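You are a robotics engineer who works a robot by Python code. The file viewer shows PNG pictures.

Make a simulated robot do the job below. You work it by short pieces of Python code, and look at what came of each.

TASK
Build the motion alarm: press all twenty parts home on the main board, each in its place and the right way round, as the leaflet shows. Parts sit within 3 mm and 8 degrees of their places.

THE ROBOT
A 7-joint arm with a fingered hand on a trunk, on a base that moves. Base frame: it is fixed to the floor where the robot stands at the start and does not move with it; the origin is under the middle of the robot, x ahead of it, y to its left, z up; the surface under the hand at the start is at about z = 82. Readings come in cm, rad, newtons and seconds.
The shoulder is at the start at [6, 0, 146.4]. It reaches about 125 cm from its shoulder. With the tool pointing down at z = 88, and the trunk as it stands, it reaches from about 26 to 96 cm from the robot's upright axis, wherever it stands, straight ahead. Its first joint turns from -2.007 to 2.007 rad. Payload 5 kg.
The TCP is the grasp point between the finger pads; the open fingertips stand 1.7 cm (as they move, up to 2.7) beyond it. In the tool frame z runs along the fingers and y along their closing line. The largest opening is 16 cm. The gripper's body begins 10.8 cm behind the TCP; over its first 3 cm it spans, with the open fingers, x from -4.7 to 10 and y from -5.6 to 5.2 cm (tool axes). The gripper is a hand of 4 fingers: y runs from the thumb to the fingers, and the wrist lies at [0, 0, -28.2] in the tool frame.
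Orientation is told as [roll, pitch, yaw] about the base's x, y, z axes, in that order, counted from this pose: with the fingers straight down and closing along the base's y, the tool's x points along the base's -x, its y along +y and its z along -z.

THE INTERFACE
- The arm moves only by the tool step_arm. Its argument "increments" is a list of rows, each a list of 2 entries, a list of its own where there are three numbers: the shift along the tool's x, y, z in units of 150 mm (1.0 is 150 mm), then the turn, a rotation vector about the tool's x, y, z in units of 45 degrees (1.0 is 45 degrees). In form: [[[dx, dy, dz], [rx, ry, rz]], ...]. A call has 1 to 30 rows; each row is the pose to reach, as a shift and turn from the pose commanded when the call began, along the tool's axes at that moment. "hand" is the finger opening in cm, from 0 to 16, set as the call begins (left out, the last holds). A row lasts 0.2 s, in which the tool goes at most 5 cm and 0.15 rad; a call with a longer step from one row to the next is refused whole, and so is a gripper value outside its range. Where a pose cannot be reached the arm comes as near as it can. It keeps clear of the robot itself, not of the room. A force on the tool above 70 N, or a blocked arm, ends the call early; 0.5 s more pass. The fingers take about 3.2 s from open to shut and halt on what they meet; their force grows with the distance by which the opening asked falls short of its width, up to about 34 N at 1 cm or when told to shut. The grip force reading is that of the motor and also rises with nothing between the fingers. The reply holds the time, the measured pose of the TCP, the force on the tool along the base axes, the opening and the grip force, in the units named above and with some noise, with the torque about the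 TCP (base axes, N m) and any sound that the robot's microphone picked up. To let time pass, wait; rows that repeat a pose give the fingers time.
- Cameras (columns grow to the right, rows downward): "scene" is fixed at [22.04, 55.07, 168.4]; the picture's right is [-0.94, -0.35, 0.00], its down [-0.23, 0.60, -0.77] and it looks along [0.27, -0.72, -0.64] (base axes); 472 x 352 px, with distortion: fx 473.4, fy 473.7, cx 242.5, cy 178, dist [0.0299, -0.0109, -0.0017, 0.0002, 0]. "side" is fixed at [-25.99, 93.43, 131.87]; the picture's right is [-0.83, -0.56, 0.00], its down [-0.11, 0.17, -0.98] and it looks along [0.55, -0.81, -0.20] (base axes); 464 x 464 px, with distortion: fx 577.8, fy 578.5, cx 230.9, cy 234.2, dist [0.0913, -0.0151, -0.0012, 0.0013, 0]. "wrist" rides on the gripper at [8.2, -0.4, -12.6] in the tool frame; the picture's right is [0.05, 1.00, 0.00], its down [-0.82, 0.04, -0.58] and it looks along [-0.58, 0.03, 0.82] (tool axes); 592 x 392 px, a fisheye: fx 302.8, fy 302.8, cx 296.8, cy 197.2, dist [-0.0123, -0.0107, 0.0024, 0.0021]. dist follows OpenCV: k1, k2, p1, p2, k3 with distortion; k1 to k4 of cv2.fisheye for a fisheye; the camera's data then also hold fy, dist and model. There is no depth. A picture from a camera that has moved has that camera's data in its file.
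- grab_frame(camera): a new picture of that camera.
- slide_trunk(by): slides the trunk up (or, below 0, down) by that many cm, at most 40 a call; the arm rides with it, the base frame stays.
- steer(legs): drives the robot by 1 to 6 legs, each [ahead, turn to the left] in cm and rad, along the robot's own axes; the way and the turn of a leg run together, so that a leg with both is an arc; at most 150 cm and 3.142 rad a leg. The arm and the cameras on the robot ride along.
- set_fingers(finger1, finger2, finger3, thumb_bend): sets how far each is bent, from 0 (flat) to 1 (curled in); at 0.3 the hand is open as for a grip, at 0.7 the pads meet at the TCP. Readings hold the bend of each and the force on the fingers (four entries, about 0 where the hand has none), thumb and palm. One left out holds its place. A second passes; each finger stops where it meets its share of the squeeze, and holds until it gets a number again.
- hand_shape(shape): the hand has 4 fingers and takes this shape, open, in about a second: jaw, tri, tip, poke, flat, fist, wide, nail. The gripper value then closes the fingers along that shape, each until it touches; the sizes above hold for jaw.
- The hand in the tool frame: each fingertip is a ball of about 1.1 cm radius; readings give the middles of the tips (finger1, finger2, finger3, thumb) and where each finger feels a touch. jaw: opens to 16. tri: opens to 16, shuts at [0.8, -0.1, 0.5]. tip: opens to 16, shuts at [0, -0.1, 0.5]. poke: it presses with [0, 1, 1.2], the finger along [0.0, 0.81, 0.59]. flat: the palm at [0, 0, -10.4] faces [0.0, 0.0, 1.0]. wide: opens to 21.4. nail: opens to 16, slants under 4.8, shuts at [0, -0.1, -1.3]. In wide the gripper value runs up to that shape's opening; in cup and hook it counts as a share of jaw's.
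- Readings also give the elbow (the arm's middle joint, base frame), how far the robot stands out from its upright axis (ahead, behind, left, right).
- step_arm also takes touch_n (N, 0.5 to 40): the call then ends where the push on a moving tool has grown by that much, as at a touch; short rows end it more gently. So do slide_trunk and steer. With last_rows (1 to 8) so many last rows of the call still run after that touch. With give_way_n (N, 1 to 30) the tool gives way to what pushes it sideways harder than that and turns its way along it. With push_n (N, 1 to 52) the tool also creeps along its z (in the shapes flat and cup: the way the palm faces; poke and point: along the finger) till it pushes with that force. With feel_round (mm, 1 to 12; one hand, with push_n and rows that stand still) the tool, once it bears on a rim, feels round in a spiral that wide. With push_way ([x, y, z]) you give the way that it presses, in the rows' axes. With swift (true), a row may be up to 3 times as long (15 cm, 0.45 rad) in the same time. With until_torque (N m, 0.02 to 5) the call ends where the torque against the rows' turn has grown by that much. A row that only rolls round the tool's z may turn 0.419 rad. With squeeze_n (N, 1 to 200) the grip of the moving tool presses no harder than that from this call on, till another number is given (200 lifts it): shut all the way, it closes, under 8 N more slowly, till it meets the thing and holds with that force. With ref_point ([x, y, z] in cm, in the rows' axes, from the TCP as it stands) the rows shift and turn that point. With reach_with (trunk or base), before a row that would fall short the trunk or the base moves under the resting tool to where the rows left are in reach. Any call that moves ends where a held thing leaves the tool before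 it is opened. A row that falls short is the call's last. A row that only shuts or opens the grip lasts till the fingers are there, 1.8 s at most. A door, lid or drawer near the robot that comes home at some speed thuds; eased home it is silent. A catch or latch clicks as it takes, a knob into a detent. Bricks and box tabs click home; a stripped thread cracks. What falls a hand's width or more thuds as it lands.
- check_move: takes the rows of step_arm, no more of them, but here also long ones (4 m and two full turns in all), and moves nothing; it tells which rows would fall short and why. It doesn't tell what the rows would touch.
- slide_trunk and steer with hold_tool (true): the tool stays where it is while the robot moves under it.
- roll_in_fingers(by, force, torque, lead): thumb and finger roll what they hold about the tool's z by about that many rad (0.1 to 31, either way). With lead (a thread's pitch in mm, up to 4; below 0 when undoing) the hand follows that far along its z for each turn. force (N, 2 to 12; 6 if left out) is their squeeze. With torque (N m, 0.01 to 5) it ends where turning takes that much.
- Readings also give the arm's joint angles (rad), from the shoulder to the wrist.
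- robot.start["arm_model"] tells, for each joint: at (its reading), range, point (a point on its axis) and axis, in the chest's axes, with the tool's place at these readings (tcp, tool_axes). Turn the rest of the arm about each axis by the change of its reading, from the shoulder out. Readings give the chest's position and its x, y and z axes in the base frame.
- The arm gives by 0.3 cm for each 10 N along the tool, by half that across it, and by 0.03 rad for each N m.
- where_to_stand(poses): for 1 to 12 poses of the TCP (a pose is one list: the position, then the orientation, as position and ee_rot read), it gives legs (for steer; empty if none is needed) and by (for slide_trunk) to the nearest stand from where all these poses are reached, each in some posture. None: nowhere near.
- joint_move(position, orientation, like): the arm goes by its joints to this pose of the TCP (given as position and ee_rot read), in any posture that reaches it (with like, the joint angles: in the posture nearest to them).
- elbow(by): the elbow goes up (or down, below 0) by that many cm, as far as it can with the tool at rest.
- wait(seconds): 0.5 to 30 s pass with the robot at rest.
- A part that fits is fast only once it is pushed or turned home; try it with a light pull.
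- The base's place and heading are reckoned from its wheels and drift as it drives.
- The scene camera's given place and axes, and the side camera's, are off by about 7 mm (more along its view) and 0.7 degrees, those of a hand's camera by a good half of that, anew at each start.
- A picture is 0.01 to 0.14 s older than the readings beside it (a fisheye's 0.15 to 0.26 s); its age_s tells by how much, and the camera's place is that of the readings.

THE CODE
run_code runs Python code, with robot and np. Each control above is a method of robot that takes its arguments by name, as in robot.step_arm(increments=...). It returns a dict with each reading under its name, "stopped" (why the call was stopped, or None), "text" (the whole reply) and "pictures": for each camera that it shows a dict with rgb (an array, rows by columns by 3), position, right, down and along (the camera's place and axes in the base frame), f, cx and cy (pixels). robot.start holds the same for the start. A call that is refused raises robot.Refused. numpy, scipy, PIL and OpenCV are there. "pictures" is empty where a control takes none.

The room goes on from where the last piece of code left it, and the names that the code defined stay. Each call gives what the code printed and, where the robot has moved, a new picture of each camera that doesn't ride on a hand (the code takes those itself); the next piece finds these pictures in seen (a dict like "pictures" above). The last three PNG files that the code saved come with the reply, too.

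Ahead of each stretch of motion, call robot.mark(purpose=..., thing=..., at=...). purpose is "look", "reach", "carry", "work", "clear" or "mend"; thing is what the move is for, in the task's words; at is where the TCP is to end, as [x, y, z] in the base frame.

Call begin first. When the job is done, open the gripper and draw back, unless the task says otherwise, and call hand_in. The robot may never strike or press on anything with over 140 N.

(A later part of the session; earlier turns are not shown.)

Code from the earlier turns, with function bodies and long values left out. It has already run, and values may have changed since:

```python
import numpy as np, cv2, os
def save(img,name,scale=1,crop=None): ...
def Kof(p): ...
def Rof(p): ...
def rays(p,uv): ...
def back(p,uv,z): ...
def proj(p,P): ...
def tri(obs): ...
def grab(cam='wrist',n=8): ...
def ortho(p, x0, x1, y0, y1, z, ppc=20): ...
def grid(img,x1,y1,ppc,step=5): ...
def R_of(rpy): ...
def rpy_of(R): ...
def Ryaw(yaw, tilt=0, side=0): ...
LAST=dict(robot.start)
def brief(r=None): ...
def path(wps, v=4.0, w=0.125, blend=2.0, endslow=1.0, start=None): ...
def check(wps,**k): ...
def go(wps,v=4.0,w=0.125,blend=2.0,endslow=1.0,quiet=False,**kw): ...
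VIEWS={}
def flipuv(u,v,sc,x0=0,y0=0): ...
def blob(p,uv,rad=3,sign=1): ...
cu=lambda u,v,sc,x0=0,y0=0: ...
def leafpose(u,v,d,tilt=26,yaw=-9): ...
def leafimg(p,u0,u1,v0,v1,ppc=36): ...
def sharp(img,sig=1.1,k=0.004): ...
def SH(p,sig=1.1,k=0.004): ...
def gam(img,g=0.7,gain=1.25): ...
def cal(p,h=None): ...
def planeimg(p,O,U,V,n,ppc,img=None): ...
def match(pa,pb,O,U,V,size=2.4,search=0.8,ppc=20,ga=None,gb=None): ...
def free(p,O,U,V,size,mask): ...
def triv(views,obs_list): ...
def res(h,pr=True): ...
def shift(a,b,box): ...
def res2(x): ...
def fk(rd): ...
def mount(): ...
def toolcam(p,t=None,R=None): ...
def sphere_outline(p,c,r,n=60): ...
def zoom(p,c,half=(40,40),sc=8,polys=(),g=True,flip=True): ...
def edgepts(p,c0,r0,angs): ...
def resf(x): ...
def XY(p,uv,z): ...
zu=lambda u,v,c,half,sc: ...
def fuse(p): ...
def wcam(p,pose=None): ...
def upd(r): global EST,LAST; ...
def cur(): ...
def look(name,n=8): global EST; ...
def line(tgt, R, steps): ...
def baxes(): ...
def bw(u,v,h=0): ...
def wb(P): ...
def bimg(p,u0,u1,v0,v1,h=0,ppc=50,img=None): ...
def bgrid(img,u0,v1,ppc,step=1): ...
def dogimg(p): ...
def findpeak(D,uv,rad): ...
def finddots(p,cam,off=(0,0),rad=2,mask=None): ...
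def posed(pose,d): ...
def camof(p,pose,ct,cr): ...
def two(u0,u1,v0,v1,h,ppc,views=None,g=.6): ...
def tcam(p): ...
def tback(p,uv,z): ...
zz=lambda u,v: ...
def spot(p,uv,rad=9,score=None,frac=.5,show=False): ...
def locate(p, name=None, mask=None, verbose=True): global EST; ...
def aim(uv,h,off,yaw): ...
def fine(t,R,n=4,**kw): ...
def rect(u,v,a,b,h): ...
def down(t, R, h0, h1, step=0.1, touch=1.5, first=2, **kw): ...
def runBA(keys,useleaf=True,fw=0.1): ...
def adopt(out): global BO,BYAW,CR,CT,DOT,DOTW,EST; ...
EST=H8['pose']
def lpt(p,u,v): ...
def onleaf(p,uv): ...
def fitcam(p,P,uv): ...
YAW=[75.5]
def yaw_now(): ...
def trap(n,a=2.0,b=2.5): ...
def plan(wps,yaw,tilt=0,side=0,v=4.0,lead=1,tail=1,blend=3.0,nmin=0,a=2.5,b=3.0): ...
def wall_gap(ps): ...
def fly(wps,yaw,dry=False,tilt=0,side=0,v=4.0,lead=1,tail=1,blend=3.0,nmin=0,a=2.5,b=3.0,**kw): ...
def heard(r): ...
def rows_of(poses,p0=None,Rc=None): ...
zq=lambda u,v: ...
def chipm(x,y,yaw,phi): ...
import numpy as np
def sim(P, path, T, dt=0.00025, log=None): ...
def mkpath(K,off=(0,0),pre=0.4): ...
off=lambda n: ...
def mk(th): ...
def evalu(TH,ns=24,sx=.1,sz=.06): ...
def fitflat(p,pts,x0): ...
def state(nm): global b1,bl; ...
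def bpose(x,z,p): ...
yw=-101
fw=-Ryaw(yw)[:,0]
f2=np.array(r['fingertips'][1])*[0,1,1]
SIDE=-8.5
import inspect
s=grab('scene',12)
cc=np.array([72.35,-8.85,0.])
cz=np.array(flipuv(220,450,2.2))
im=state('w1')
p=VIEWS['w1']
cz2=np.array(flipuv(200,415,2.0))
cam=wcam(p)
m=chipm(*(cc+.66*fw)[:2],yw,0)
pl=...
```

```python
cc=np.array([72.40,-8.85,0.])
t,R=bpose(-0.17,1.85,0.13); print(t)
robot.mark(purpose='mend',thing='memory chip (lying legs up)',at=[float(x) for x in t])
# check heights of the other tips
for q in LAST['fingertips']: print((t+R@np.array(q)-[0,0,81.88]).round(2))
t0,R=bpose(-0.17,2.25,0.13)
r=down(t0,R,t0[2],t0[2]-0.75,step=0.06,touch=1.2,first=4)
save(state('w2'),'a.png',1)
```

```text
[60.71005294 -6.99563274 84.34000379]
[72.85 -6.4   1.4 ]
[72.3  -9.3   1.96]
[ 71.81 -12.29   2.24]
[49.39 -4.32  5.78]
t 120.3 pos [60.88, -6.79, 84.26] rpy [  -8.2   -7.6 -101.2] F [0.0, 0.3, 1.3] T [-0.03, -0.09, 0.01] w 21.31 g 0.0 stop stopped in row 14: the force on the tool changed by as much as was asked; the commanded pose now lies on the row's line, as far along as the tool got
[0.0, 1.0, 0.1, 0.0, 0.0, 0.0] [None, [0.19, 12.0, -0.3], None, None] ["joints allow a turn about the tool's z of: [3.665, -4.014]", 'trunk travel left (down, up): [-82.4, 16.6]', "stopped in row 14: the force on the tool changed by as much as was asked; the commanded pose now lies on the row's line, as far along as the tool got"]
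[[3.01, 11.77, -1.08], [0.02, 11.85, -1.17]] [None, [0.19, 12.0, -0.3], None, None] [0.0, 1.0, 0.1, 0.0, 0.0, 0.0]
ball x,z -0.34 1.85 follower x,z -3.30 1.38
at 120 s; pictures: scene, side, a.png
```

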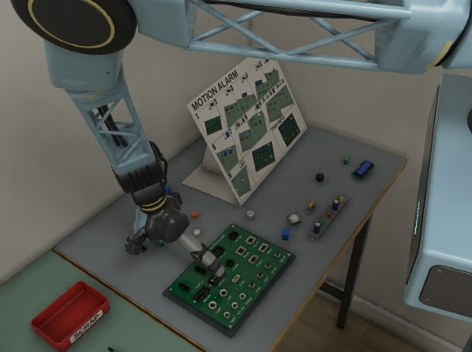

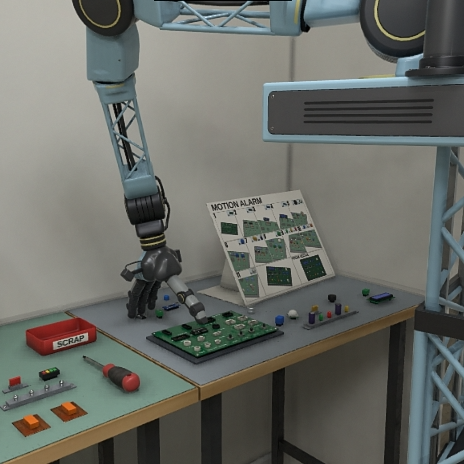

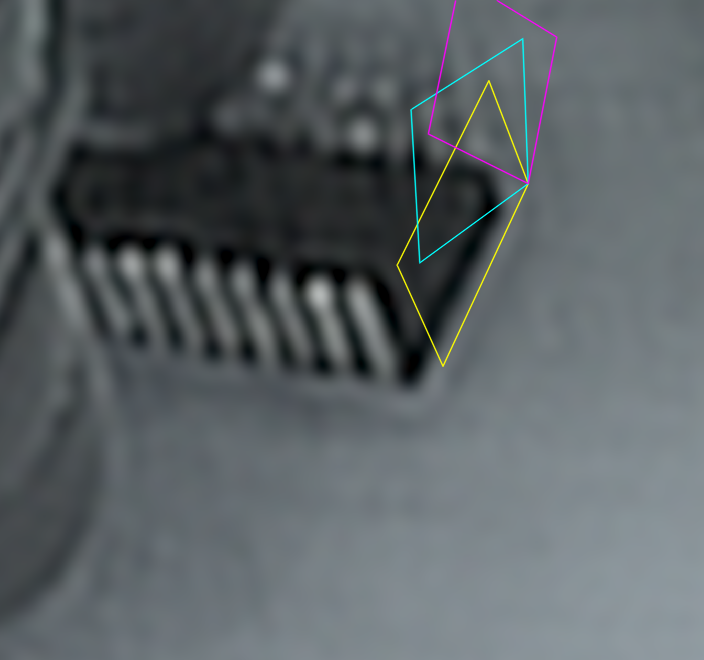

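```python
def bgo(wps,**kw):
    ps=[bpose(*w) for w in wps]
    r=upd(robot.step_arm(increments=rows_of(ps),**kw)); brief(); return r
# ball centre in the rigid (unloaded) hand now
print('rigid ball',((EST[0]+EST[1]@f2-cc)@fw-.66).round(2),(EST[0]+EST[1]@f2)[2]-81.88)
r=bgo([(-0.3,2.0,.13),(-0.15,2.0,.13),(-0.13,1.85,.13),(-0.13,1.68,.13),(-0.05,1.62,.135),(0.1,1.63,.14),(0.25,1.66,.15),(0.4,1.68,.155),(0.5,1.68,.16)])
save(state('w3'),'a.png',1)
print('rigid ball',((EST[0]+EST[1]@f2-cc)@fw-.66).round(2),(EST[0]+EST[1]@f2)[2]-81.88)
```

```text
rigid ball -0.32 1.8300019138127368
t 122.3 pos [60.57, -7.46, 84.22] rpy [  -8.7   -9.  -100.8] F [-0.3, -0.9, 0.7] T [0.06, -0.07, 0.0] w 21.31 g 0.0 stop None
[[3.01, 11.77, -1.08], [0.02, 11.85, -1.17]] [None, [0.68, 11.97, -0.5], None, None] [0.0, 0.7, 0.0, 0.0, 0.1, 0.0]
ball x,z 0.46 1.79 follower x,z -2.48 1.25
rigid ball 0.48 1.7766487959844
at 123 s; pictures: scene, side, a.png
```

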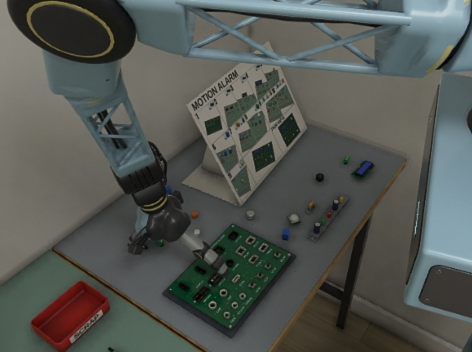

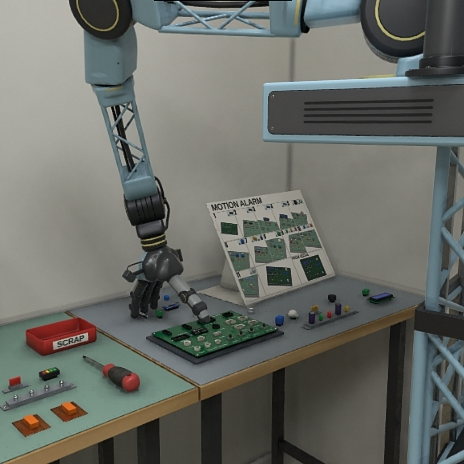

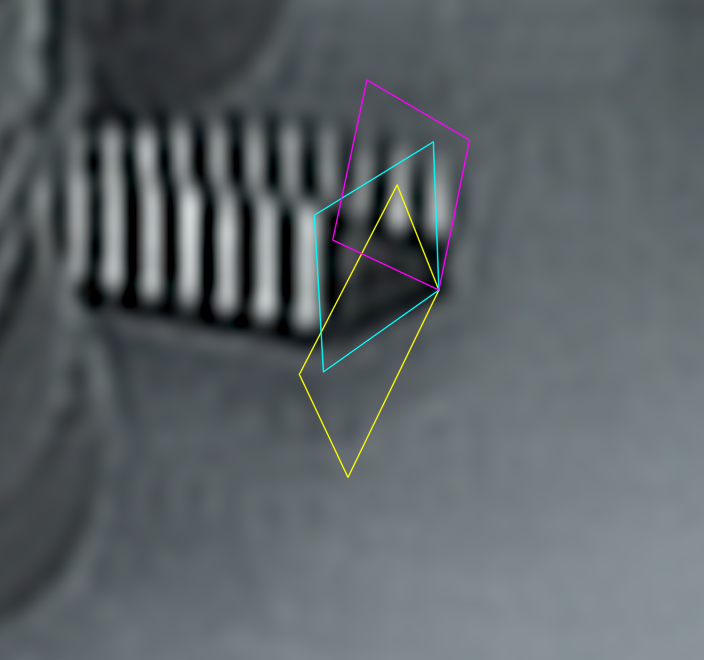

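```python
r=bgo([(0.58,1.64,.16),(0.72,1.56,.165),(0.85,1.47,.165),(0.97,1.38,.16),(1.08,1.3,.15)])
save(state('w4'),'a.png',1)
print('rigid ball',((EST[0]+EST[1]@f2-cc)@fw-.66).round(2),(EST[0]+EST[1]@f2)[2]-81.88)
```

```text
t 124.0 pos [60.54, -8.31, 83.76] rpy [  -7.9   -8.7 -101.1] F [-1.0, 0.7, 2.6] T [0.03, -0.26, 0.1] w 21.35 g 0.0 stop None
[[2.97, 12.0, -1.29], [0.0, 11.84, -1.18]] [[3.19, 12.09, -0.35], None, None, None] [2.4, 0.0, 0.0, 0.0, 0.0, 0.0]
ball x,z 1.17 1.47 follower x,z -1.78 1.11
rigid ball 1.18 1.4389479151019202
at 124 s; pictures: scene, side, a.png
```

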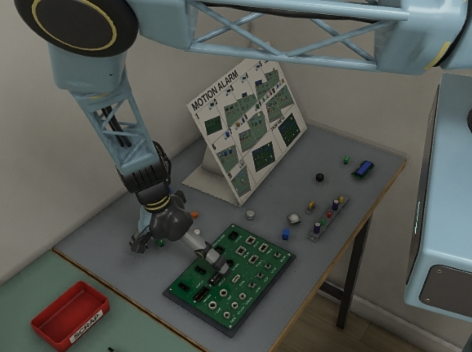

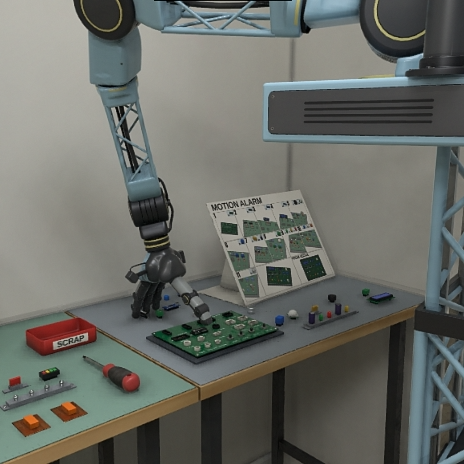

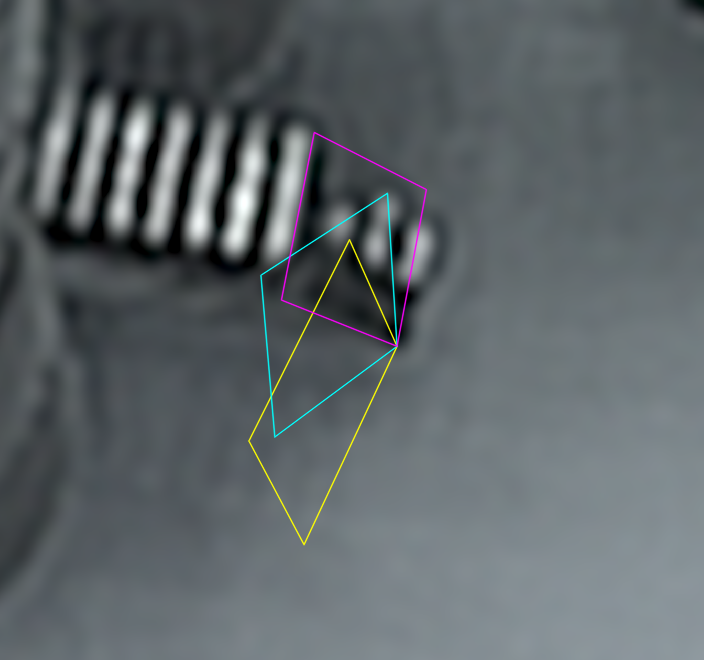

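```python
r=bgo([(1.35,1.5,.145),(1.6,1.6,.14),(1.8,1.85,.135),(1.75,2.25,.13),(1.45,2.55,.13),(1.0,2.65,.13),(0.7,2.6,.13)])
im=state('w5'); 
p=VIEWS['w5']; cam=wcam(p); pl=[]
for ph,ci in((0,1),(90,3)):
    m=chipm(*(cc+.66*fw)[:2],yw,ph); pl.append((proj(cam,[m(-1.78,s,h) for s,h in[(0,0),(1.32,0),(1.32,.85),(0,.85),(0,0)]]),ci))
save(zoom(SH(p,1.1,0.012),cz,(40,34),11,pl),'a.png',1)
```

```text
t 125.9 pos [60.48, -7.86, 84.99] rpy [  -9.4   -7.4 -100.6] F [0.2, -0.1, 0.1] T [0.01, -0.01, 0.02] w 21.31 g 0.1 stop None
[[3.0, 11.69, -1.07], [0.0, 11.84, -1.18]] None [0.1, 0.0, 0.0, 0.1, 0.0, 0.0]
ball x,z 0.68 2.34 follower x,z -2.29 1.87
at 126 s; pictures: scene, side, a.png
```

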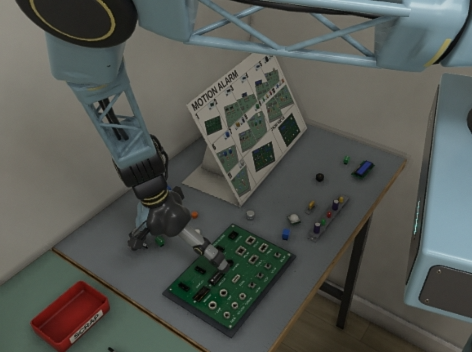

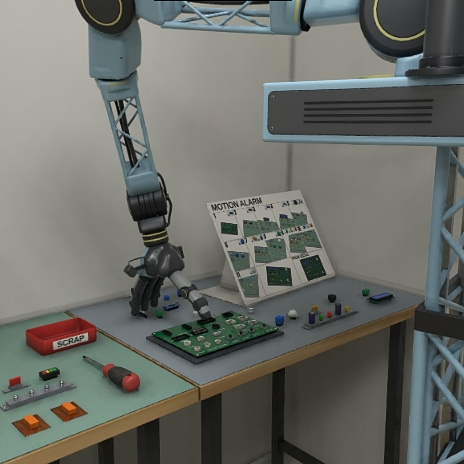

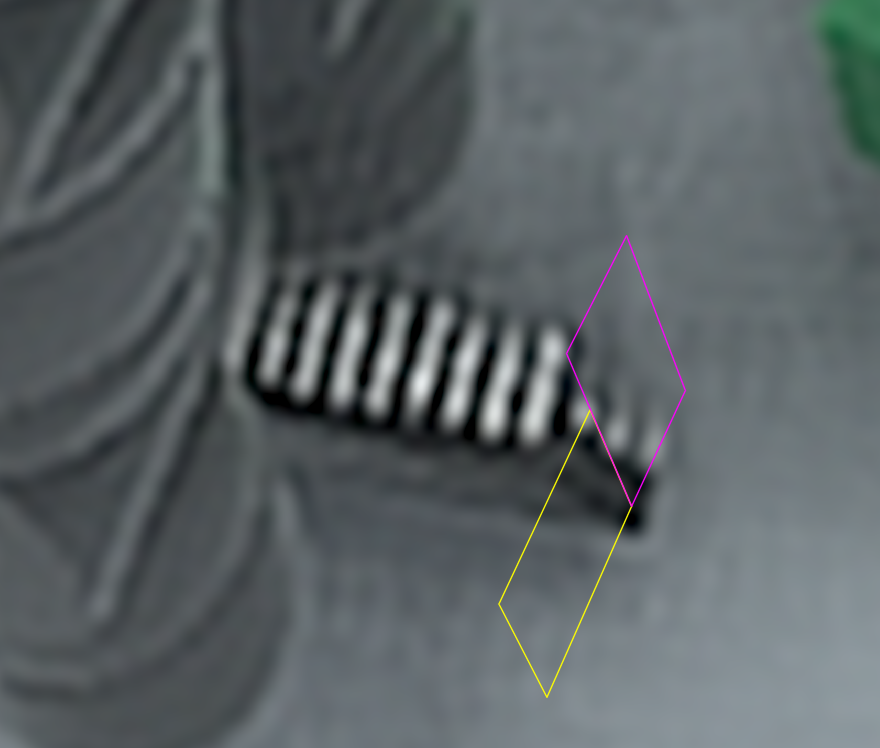

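```python
p=look('w5b',16); cam=wcam(p); print(p['pose'][0],LAST['position'],LAST['text'])
lft=np.array([-fw[1],fw[0],0])
def endpl(uv,a=-1.55,cam=None):
    d=rays(cam,uv); o=cam['position']; t=(a-(o-cc)@lft)/(d@lft); P=o+d*t[:,None]
    return np.c_[(P-cc)@fw-.66,P[:,2]-81.88].round(2)
pts=[(638,530),(540,450),(552,330),(648,465),(657,400),(580,410)]
uv=[zu(u,v,cz,(40,34),11) for u,v in pts]
for a in(-1.78,-1.65,-1.5): print(a,endpl(uv,a,cam).tolist())
bl=EST[0]+EST[1]@np.array(LAST['fingertips'][1]); print((bl-cc)@fw-.66,(bl-cc)@lft,bl[2]-81.88)
pl=[]
for ph,ci in((70,2),(90,3)):
    m=chipm(*(cc+.66*fw)[:2],yw,ph); pl.append((proj(cam,[m(-1.7,s,h) for s,h in[(0,0),(1.32,0),(1.32,.85),(0,.85),(0,0)]]),ci))
save(zoom(SH(p,1.0,0.02),cz+[-2,-2],(30,24),16,pl),'a.png',1)
save(zoom(SH(p,1.0,0.02),cz+[-2,-2],(30,24),16,[]),'b.png',1)
```

```text
[60.48892076 -7.85544205 84.97473491] [60.48, -7.86, 84.99] clock: 125.9
position: [60.48, -7.86, 84.99]
ee_rot: [-0.164, -0.129, -1.756]
ft_force: [0.2, -0.1, 0.1]
ft_torque: [0.01, -0.01, 0.02]
gripper_width: 21.31
grasp_force: 0.1
shape: wide
bend: [0.09, 0.08, 0.08, 0.0]
finger forces: [0.1, 0.0, 0.0, 0.1, 0.0, 0.0]
fingertips: [[3.0, 11.69, -1.07], [0.0, 11.84, -1.18], [-3.02, 11.87, -1.15], [0.03, -11.99, -1.6]]
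joint angles: [-0.323, 1.368, -0.489, 1.728, 0.991, 0.501, -0.611]
elbow: [53.7, 14.09, 153.1]
joints allow a turn about the tool's z of: [3.665, -4.014]
trunk travel left (down, up): [-82.4, 16.6]
robot x, y, heading: [0.03, -0.16, 0.001]
stands out: [74.0, 31.0, 35.0, 35.0]
chest position: [0.09, -0.01, 146.83]
chest axes: [[1.0, 0.0, -0.0001], [0.0, 1.0, -0.0001], [0.0001, 0.0001, 1.0]]
-1.78 [[-0.03, -0.18], [-0.51, 1.13], [-0.03, 1.55], [0.28, 0.02], [0.58, 0.24], [-0.08, 0.94]]
-1.65 [[0.11, -0.4], [-0.38, 0.93], [0.11, 1.36], [0.42, -0.19], [0.73, 0.03], [0.06, 0.74]]
-1.5 [[0.27, -0.65], [-0.22, 0.7], [0.27, 1.14], [0.59, -0.44], [0.9, -0.21], [0.22, 0.51]]
0.675827205029291 -0.007437728101142036 2.3390970021862216
at 126 s; pictures: a.png, b.png
```

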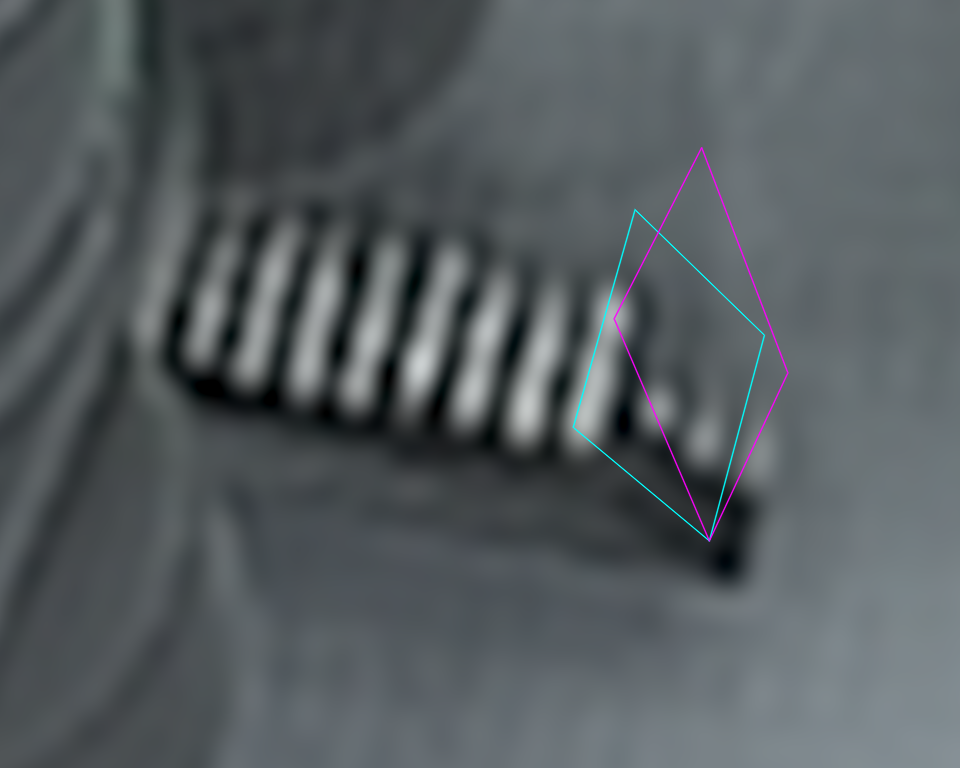

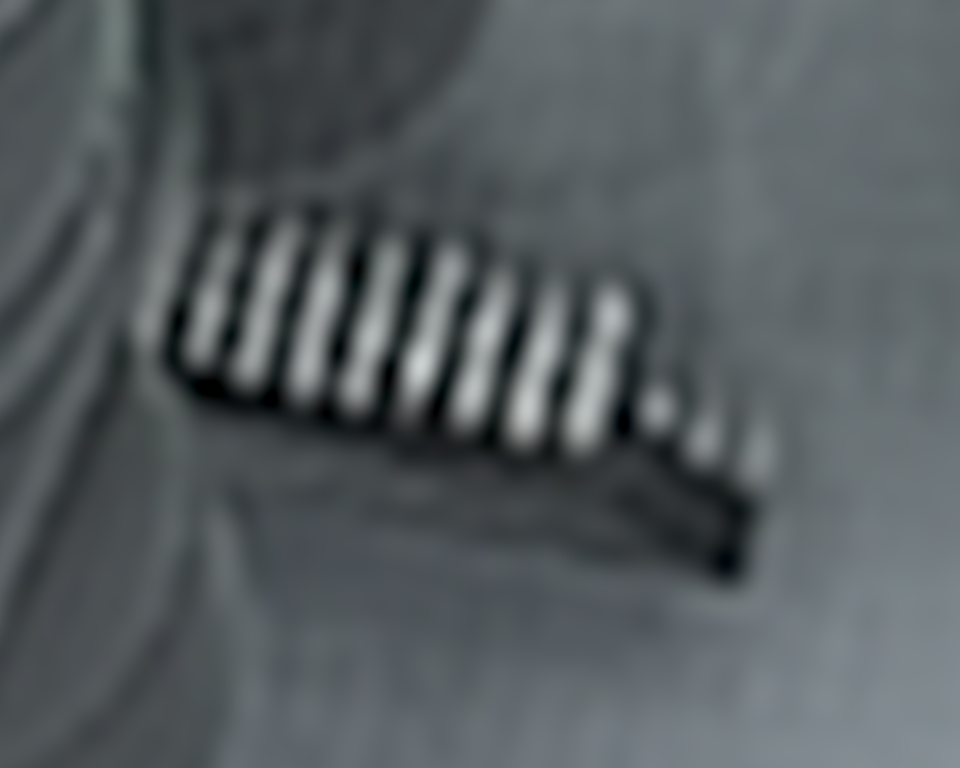

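```python
r=bgo([(0.55,2.55,.13),(0.25,2.62,.13),(0.08,2.5,.13),(0.06,2.3,.13),(0.2,2.27,.13),(0.4,2.25,.13),(0.6,2.21,.13),(0.8,2.17,.13),(1.0,2.17,.13),(1.2,2.17,.13)])
def st2(nm,half=(40,34),sc=11,dc=(0,0)):
    state(nm); p=VIEWS[nm]; cam=wcam(p); pl=[]
    for ph,ci,dx in((90,3,0),(120,2,.76),(150,1,.76)):
        m=chipm(*(cc+(.66+dx-.09*(dx==0))*fw)[:2],yw,ph); h0=0 if dx==0 else -.85
        pl.append((proj(cam,[m(-1.78,s,h+h0) for s,h in[(0,0),(1.32,0),(1.32,.85),(0,.85),(0,0)]]),ci))
    save(zoom(SH(p,1.1,0.012),cz+dc,half,sc,pl),'a.png',1)
st2('w6')
```

```text
t 128.2 pos [60.51, -8.15, 84.77] rpy [  -8.8   -7.6 -100.8] F [-0.5, -0.1, 0.1] T [-0.02, -0.02, -0.02] w 21.31 g 0.1 stop None
[[3.0, 11.69, -1.07], [0.0, 11.84, -1.18]] None [0.1, 0.0, 0.0, 0.1, 0.1, 0.0]
ball x,z 1.06 2.27 follower x,z -1.90 1.79
at 128 s; pictures: scene, side, a.png
```

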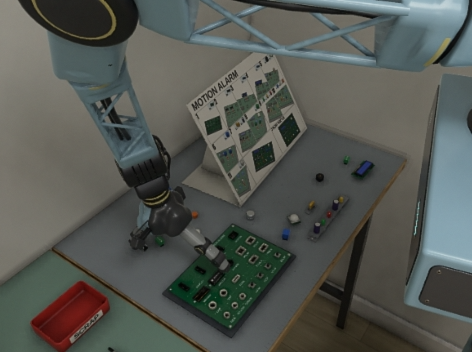

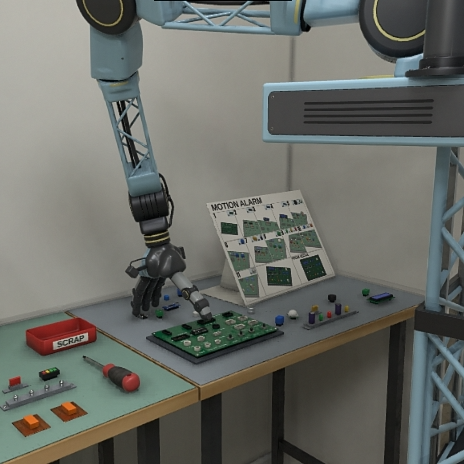

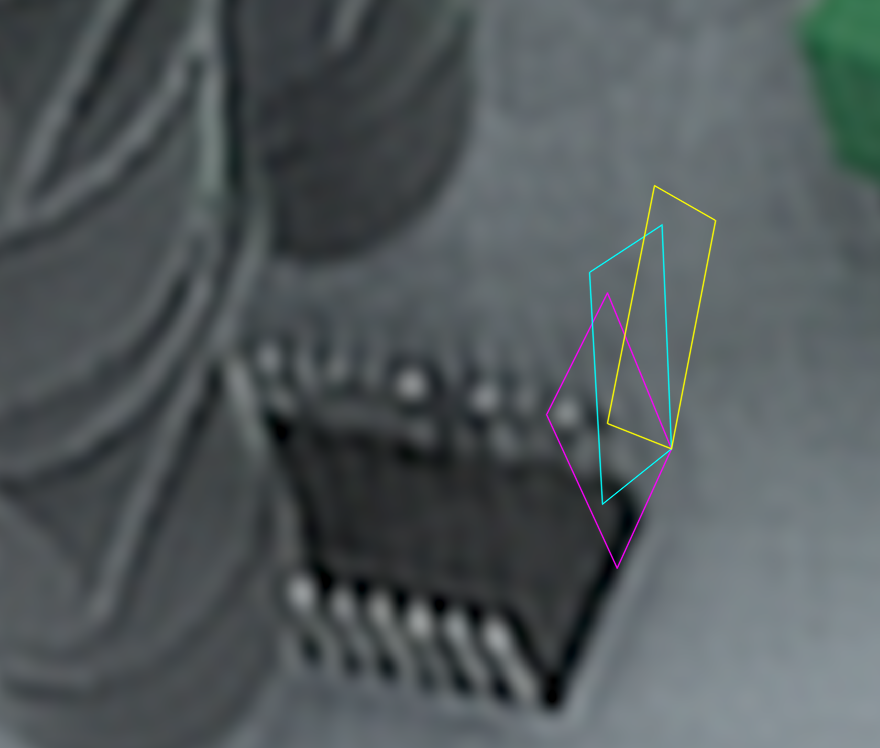

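```python
def tabpt(nm,uv,z=0):
    cam=wcam(VIEWS[nm]); P=back(cam,np.array(uv,float).reshape(-1,2),81.88+z); return np.c_[(P-cc)@fw-.66,(P-cc)@lft].round(2)
print('w6',tabpt('w6',[zu(555,708,cz,(40,34),11),zu(643,520,cz,(40,34),11)]))
print('w1',tabpt('w1',[zu(435,455,cz+[-8,-8],(32,30),11),zu(510,280,cz+[-8,-8],(32,30),11)]))
print('w2',tabpt('w2',[zu(413,383,cz+[-8,-8],(32,30),11),zu(500,200,cz+[-8,-8],(32,30),11)]))
print('w3',tabpt('w3',[zu(443,290,cz+[-8,-8],(32,30),11)]))
print('w4',tabpt('w4',[zu(402,345,cz+[-8,-8],(32,30),11)]))
print('w5',tabpt('w5',[zu(638,530,cz,(40,34),11)]))
# rectify each view on the plane of the chip's near end
def endimg(nm,a):
    p=VIEWS[nm]; cam=wcam(p); xs=np.arange(-2,2,.01); zs=np.arange(2.2,-.6,-.01); X,Zz=np.meshgrid(xs,zs)
    P=cc+np.outer(X.ravel()+.66,fw)+a*lft+np.outer(Zz.ravel()+81.88,[0,0,1]); uv=proj(cam,P).reshape(X.shape+(2,)).astype(np.float32)
    im=gam(cv2.remap(SH(p,1.0,.02)['rgb'].astype(np.float32),uv[...,0],uv[...,1],cv2.INTER_CUBIC).clip(0,255),.6,1.3).astype(np.uint8).copy()
    for x in np.arange(-1.5,2,.5):
        for z in np.arange(0,2.1,.5): cv2.circle(im,(int((x+2)*100),int((2.2-z)*100)),2,(255,255,0) if x or z else (255,0,0),-1)
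    cv2.putText(im,nm,(5,20),0,.7,(255,255,255),1); return im
save(np.vstack([np.hstack([endimg(n,-1.75) for n in row]) for row in(('w1','w2','w3'),('w4','w5b','w6'))]),'a.png',1)
```

```text
w6 [[-1.04 -1.78]
 [ 0.25 -1.81]]
w1 [[-1.3  -1.66]
 [-0.03 -1.66]]
w2 [[-1.46 -1.65]
 [-0.15 -1.66]]
w3 [[ 0.   -1.81]]
w4 [[ 0.01 -1.81]]
w5 [[-0.15 -1.89]]
at 128 s; pictures: a.png
```

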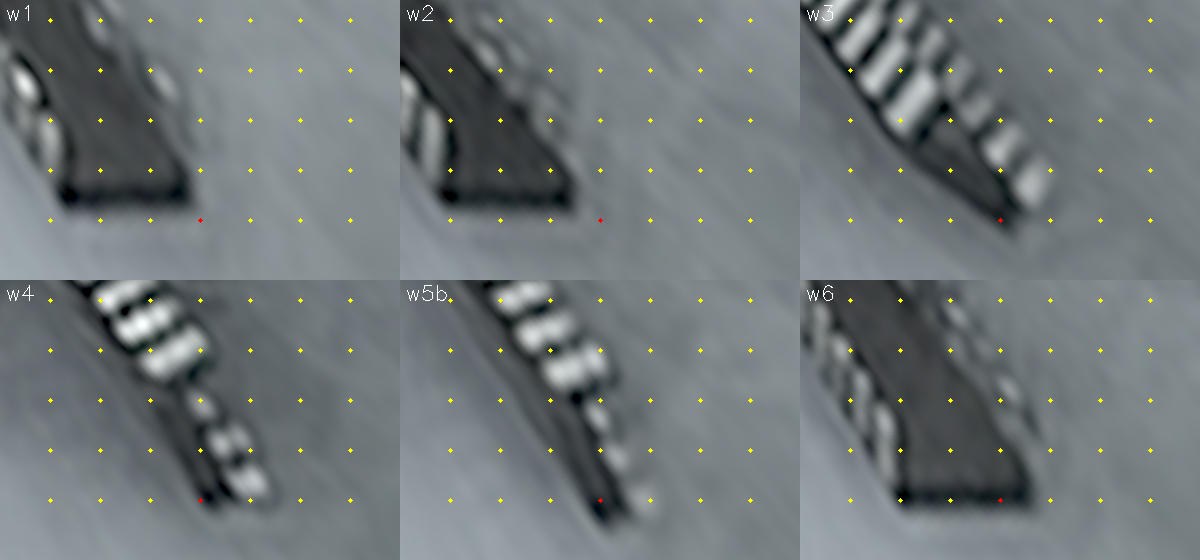

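```python
cc=cc+0.32*fw
r=bgo([(0.45,2.25,.13),(0.05,2.15,.13),(-0.13,2.0,.13),(-0.13,1.85,.13),(-0.13,1.68,.13),(-0.05,1.62,.135),(0.1,1.63,.14),(0.25,1.66,.15),(0.4,1.68,.155),(0.5,1.68,.16)])
state('x1'); save(np.hstack([endimg(n,-1.8) for n in ('w3','x1')]),'a.png',1.5)
```

```text
t 130.4 pos [60.45, -7.94, 84.0] rpy [  -8.1   -8.6 -101.5] F [0.0, 0.4, 0.4] T [-0.01, -0.08, -0.02] w 21.31 g 0.0 stop None
[[3.0, 11.69, -1.07], [0.06, 11.96, -1.17]] [None, [0.79, 11.86, -0.62], None, None] [0.1, 0.5, 0.0, 0.0, 0.0, 0.0]
ball x,z 0.61 1.64 follower x,z -2.29 1.14
at 131 s; pictures: scene, side, a.png
```

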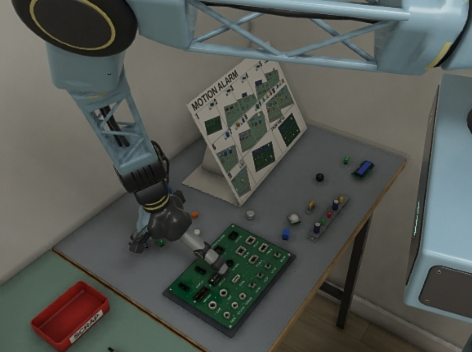

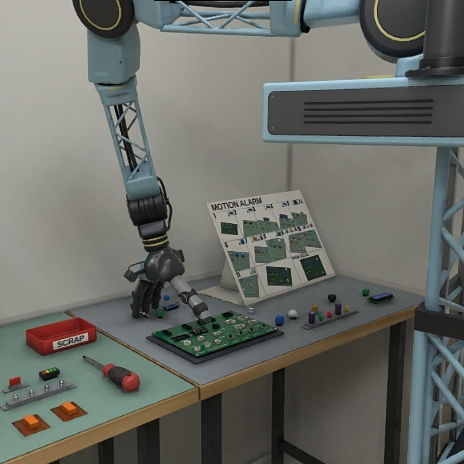

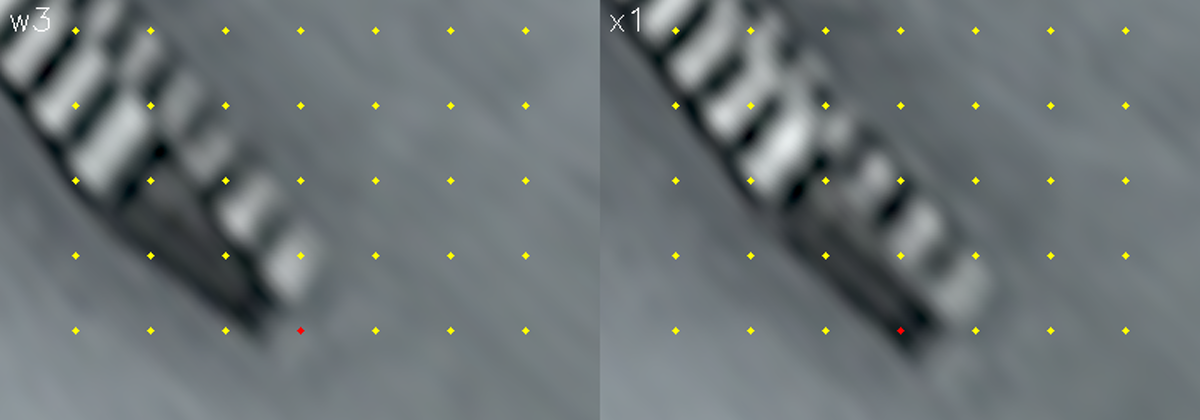

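```python
r=bgo([(0.73,1.55,.15),(0.87,1.46,.145),(1.0,1.38,.135),(1.13,1.32,.125),(1.25,1.32,.115)])
state('x2'); save(np.hstack([endimg(n,-1.85) for n in ('x1','x2')]),'a.png',1.5)
```

```text
t 132.0 pos [60.39, -8.7, 83.87] rpy [  -8.5   -6.9 -100.8] F [-0.9, 0.7, 0.0] T [0.0, -0.11, 0.09] w 21.34 g 0.1 stop None
[[2.98, 11.97, -1.25], [-0.02, 11.71, -1.06]] [[3.1, 12.1, -0.27], None, None, None] [0.7, 0.0, 0.1, 0.1, 0.1, 0.0]
ball x,z 1.25 1.33 follower x,z -1.74 1.12
at 132 s; pictures: scene, side, a.png
```

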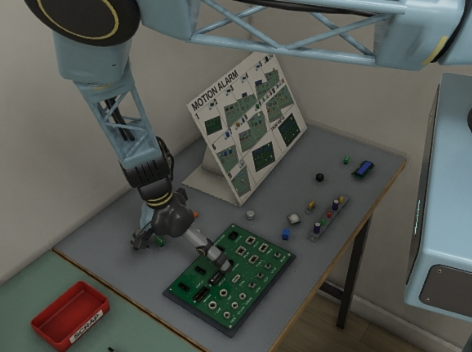

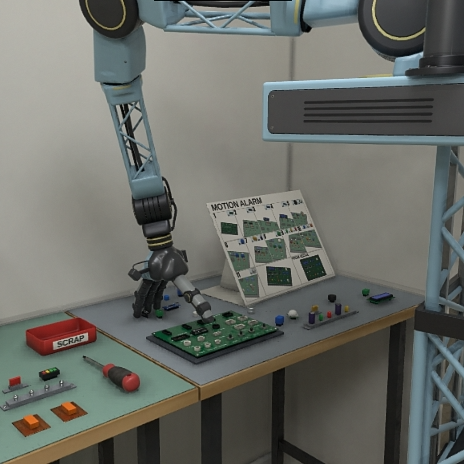

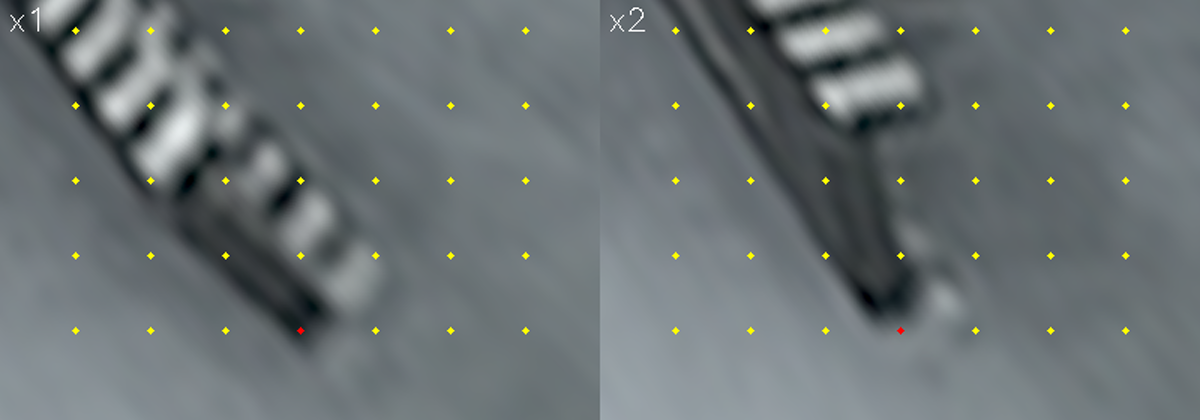

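```python
f1p=[(-1.45,1.17),(-1.15,1.22),(-0.9,1.32),(-0.65,1.44),(-0.4,1.56),(-0.2,1.65)]
r=bgo([(x+2.97,z+0.45,.13) for x,z in f1p])
im=state('x3'); save(np.hstack([endimg(n,-1.8) for n in ('x2','x3')]),'a.png',1.5)
save(zoom(SH(VIEWS['x3'],1.1,0.012),cz,(60,50),7,[]),'b.png',1)
```

```text
t 133.6 pos [59.99, -10.15, 84.45] rpy [  -8.5   -7.6 -100.8] F [-0.4, -0.1, -0.2] T [0.01, 0.0, -0.03] w 21.34 g 0.1 stop None
[[2.95, 11.95, -1.12], [-0.02, 11.71, -1.06]] None [0.0, 0.0, 0.1, 0.0, 0.0, 0.1]
ball x,z 2.81 1.91 follower x,z -0.14 1.54
at 134 s; pictures: scene, side, a.png, b.png
```

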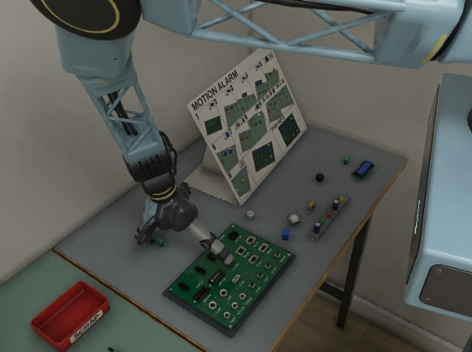

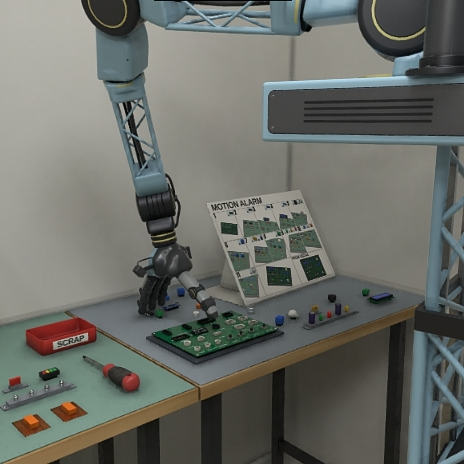

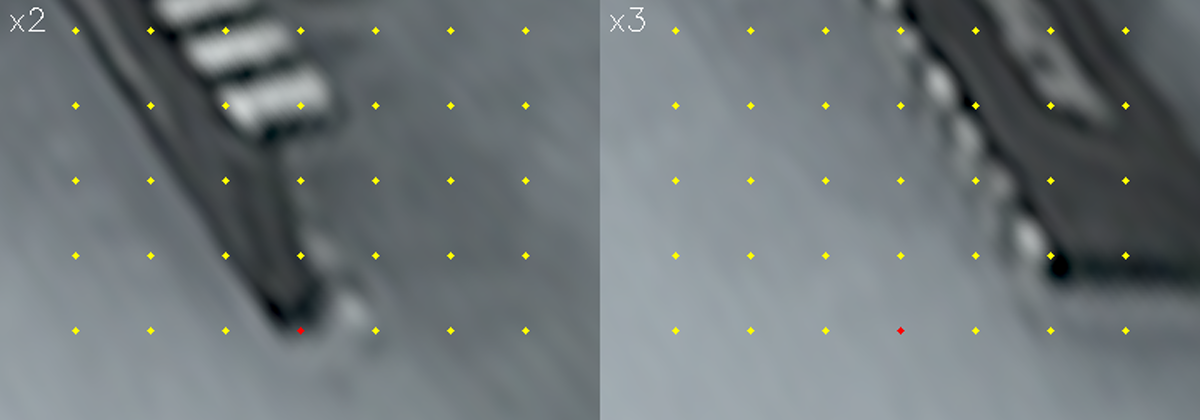

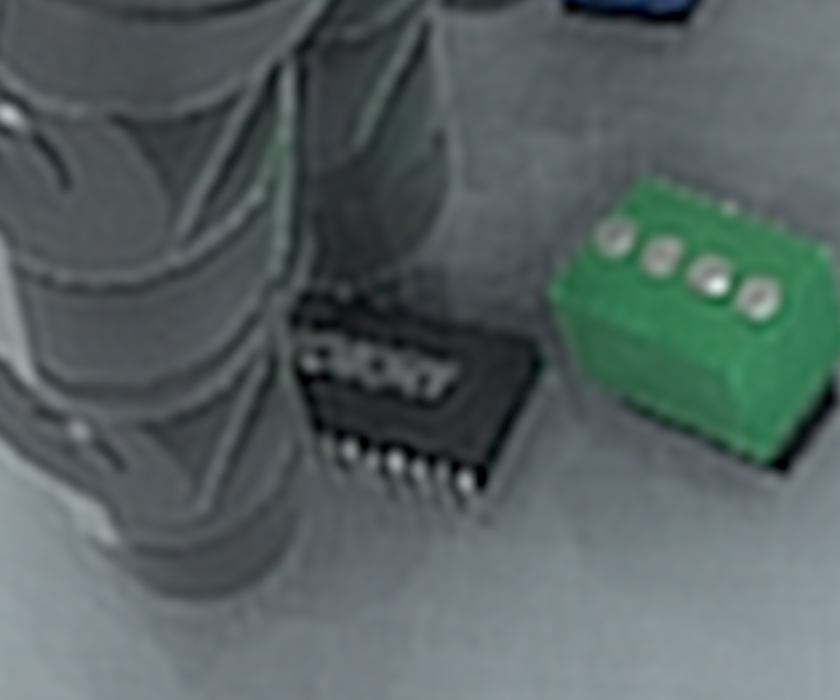

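```python
p=VIEWS['x3']; cam=wcam(p); ps=SH(p,1.0,.02); q=dict(cam); q['rgb']=gam(ps['rgb'],.7,1.15)
o=[grid(ortho(q,62,79,-25,-6,81.88+h,40),79,-6,40,2) for h in (0.85,)]
save(o[0],'a.png',1.3)
save(np.ascontiguousarray(gam(ps['rgb'],.7,1.15)[::-1,::-1]),'b.png',2)
```

```text
at 134 s; pictures: a.png, b.png
```

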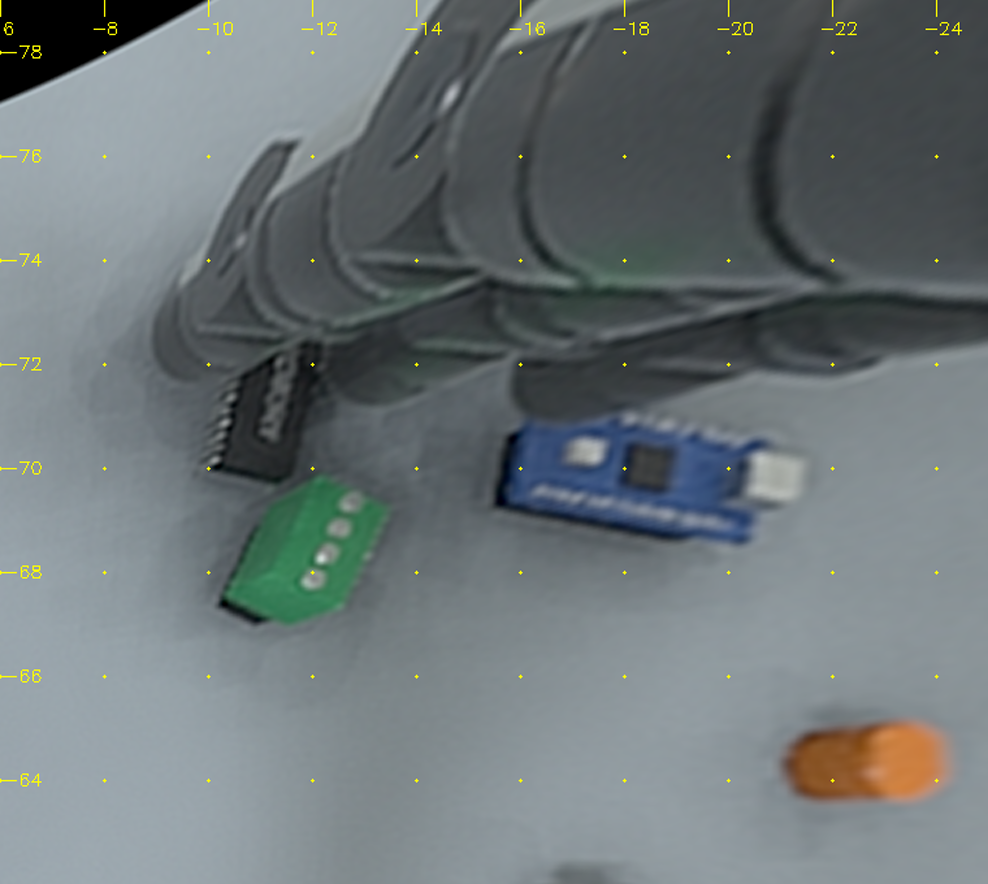

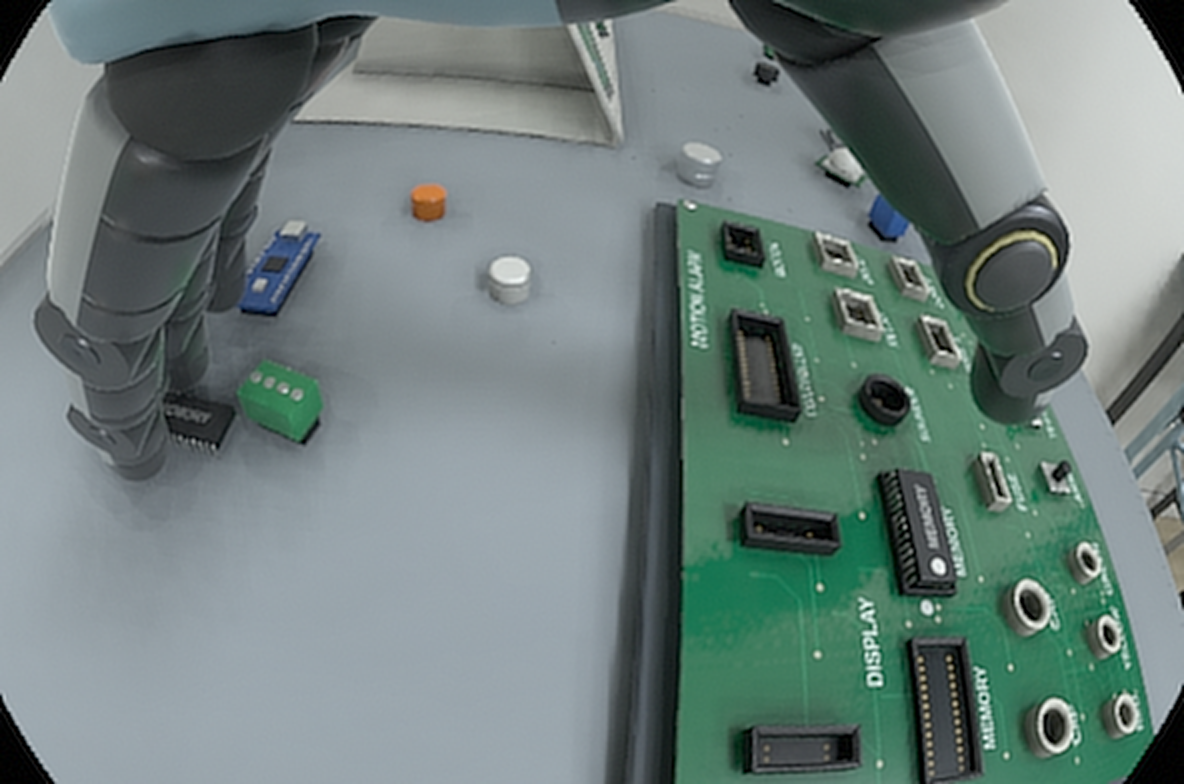

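```python
cc=cc-0.3*lft
t,R=bpose(-1.5,1.72,.09); robot.mark(purpose='mend',thing='memory chip (draw it clear of its neighbours)',at=[float(x) for x in t])
r=bgo([(2.55,2.2,.12),(2.0,2.25,.11),(1.62,2.1,.1),(1.55,1.88,.09),(1.52,1.72,.09),(1.3,1.7,.09),(0.8,1.7,.09),(0.1,1.7,.09),(-0.6,1.7,.09),(-1.15,1.7,.09),(-1.4,1.7,.09),(-1.42,2.1,.09),(-1.42,3.0,.09),(-1.42,4.0,.09)])
im=state('x4')
p=VIEWS['x4']; cam=wcam(p); ps=SH(p,1.0,.02); q=dict(cam); q['rgb']=gam(ps['rgb'],.7,1.15)
save(grid(ortho(q,62,79,-23,-4,81.88+.85,40),79,-4,40,2),'a.png',1.3)
```

```text
t 136.9 pos [60.77, -5.87, 86.57] rpy [  -8.4   -5.  -101.3] F [0.2, -0.1, 0.1] T [-0.02, -0.01, 0.01] w 21.34 g 0.1 stop None
[[2.95, 11.95, -1.12], [-0.02, 11.71, -1.06]] None [0.0, 0.0, 0.0, 0.0, 0.0, 0.0]
ball x,z -1.51 4.09 follower x,z -4.46 3.85
at 137 s; pictures: scene, side, a.png
```

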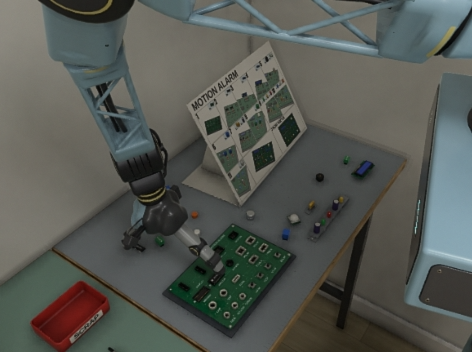

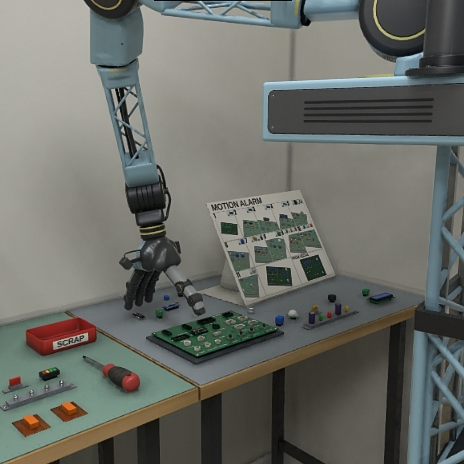

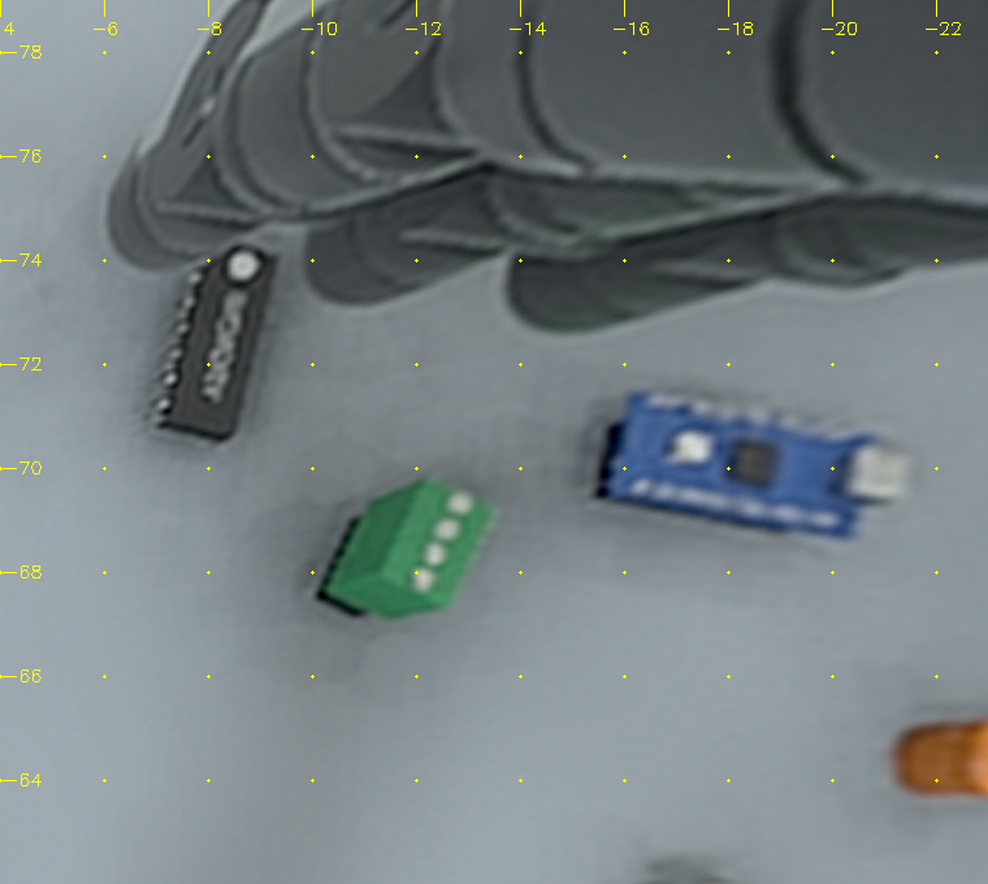

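```python
YAW[0]=yaw_now(); print(YAW)
cp=np.array([72.4,-8.25]); yk=-194.
R=Ryaw(yk); tpre=np.r_[cp,87.3]-R@np.array([0,-0.25,0])
robot.mark(purpose='reach',thing='second memory chip',at=[float(tpre[0]),float(tpre[1]),81.9])
fly([np.array([62.,-6.3,89.8])],-112,lead=0,tail=0,nmin=3,a=1,b=1.5)
upd(robot.hand_shape(shape='nail'))
fly([np.array([69.,-7.8,89.8]),tpre],yk,lead=0,tail=1,nmin=15,hand=2.6)
print(LAST['fingertips'])
p=look('y0',10); cam=wcam(p); ps=SH(p,1.0,.02); q=dict(cam); q['rgb']=gam(ps['rgb'],.7,1.15)
save(np.ascontiguousarray(q['rgb'][::-1,::-1]),'b.png',2)
save(grid(ortho(q,66,78,-14,-3,81.88+.85,70),78,-3,70,1),'a.png',1)
```

```text
[np.float64(-101.33250873762915)]
4 rows; gaps back wall, side wall, leaflet [13.8 63.5 99. ] | every row is in reach
t 138.3 pos [61.9, -6.31, 89.76] rpy [  -0.3   -0.2 -111.8] F [-0.1, 0.3, 0.1] T [-0.03, -0.03, 0.0] w 21.34 g 0.0 stop None
15 rows; gaps back wall, side wall, leaflet [ 6.5 55.6 99. ] | every row is in reach
t 142.6 pos [72.54, -8.62, 87.33] rpy [ 0.00e+00 -1.00e-01  1.66e+02] F [0.6, -0.1, -0.4] T [0.02, 0.03, 0.0] w 2.65 g 0.0 stop None
[[3.0, 12.23, -1.29], [-0.03, 2.29, -1.16], [-3.06, 12.62, -1.58], [0.0, -2.57, -1.39]]
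at 143 s; pictures: scene, side, b.png, a.png
```

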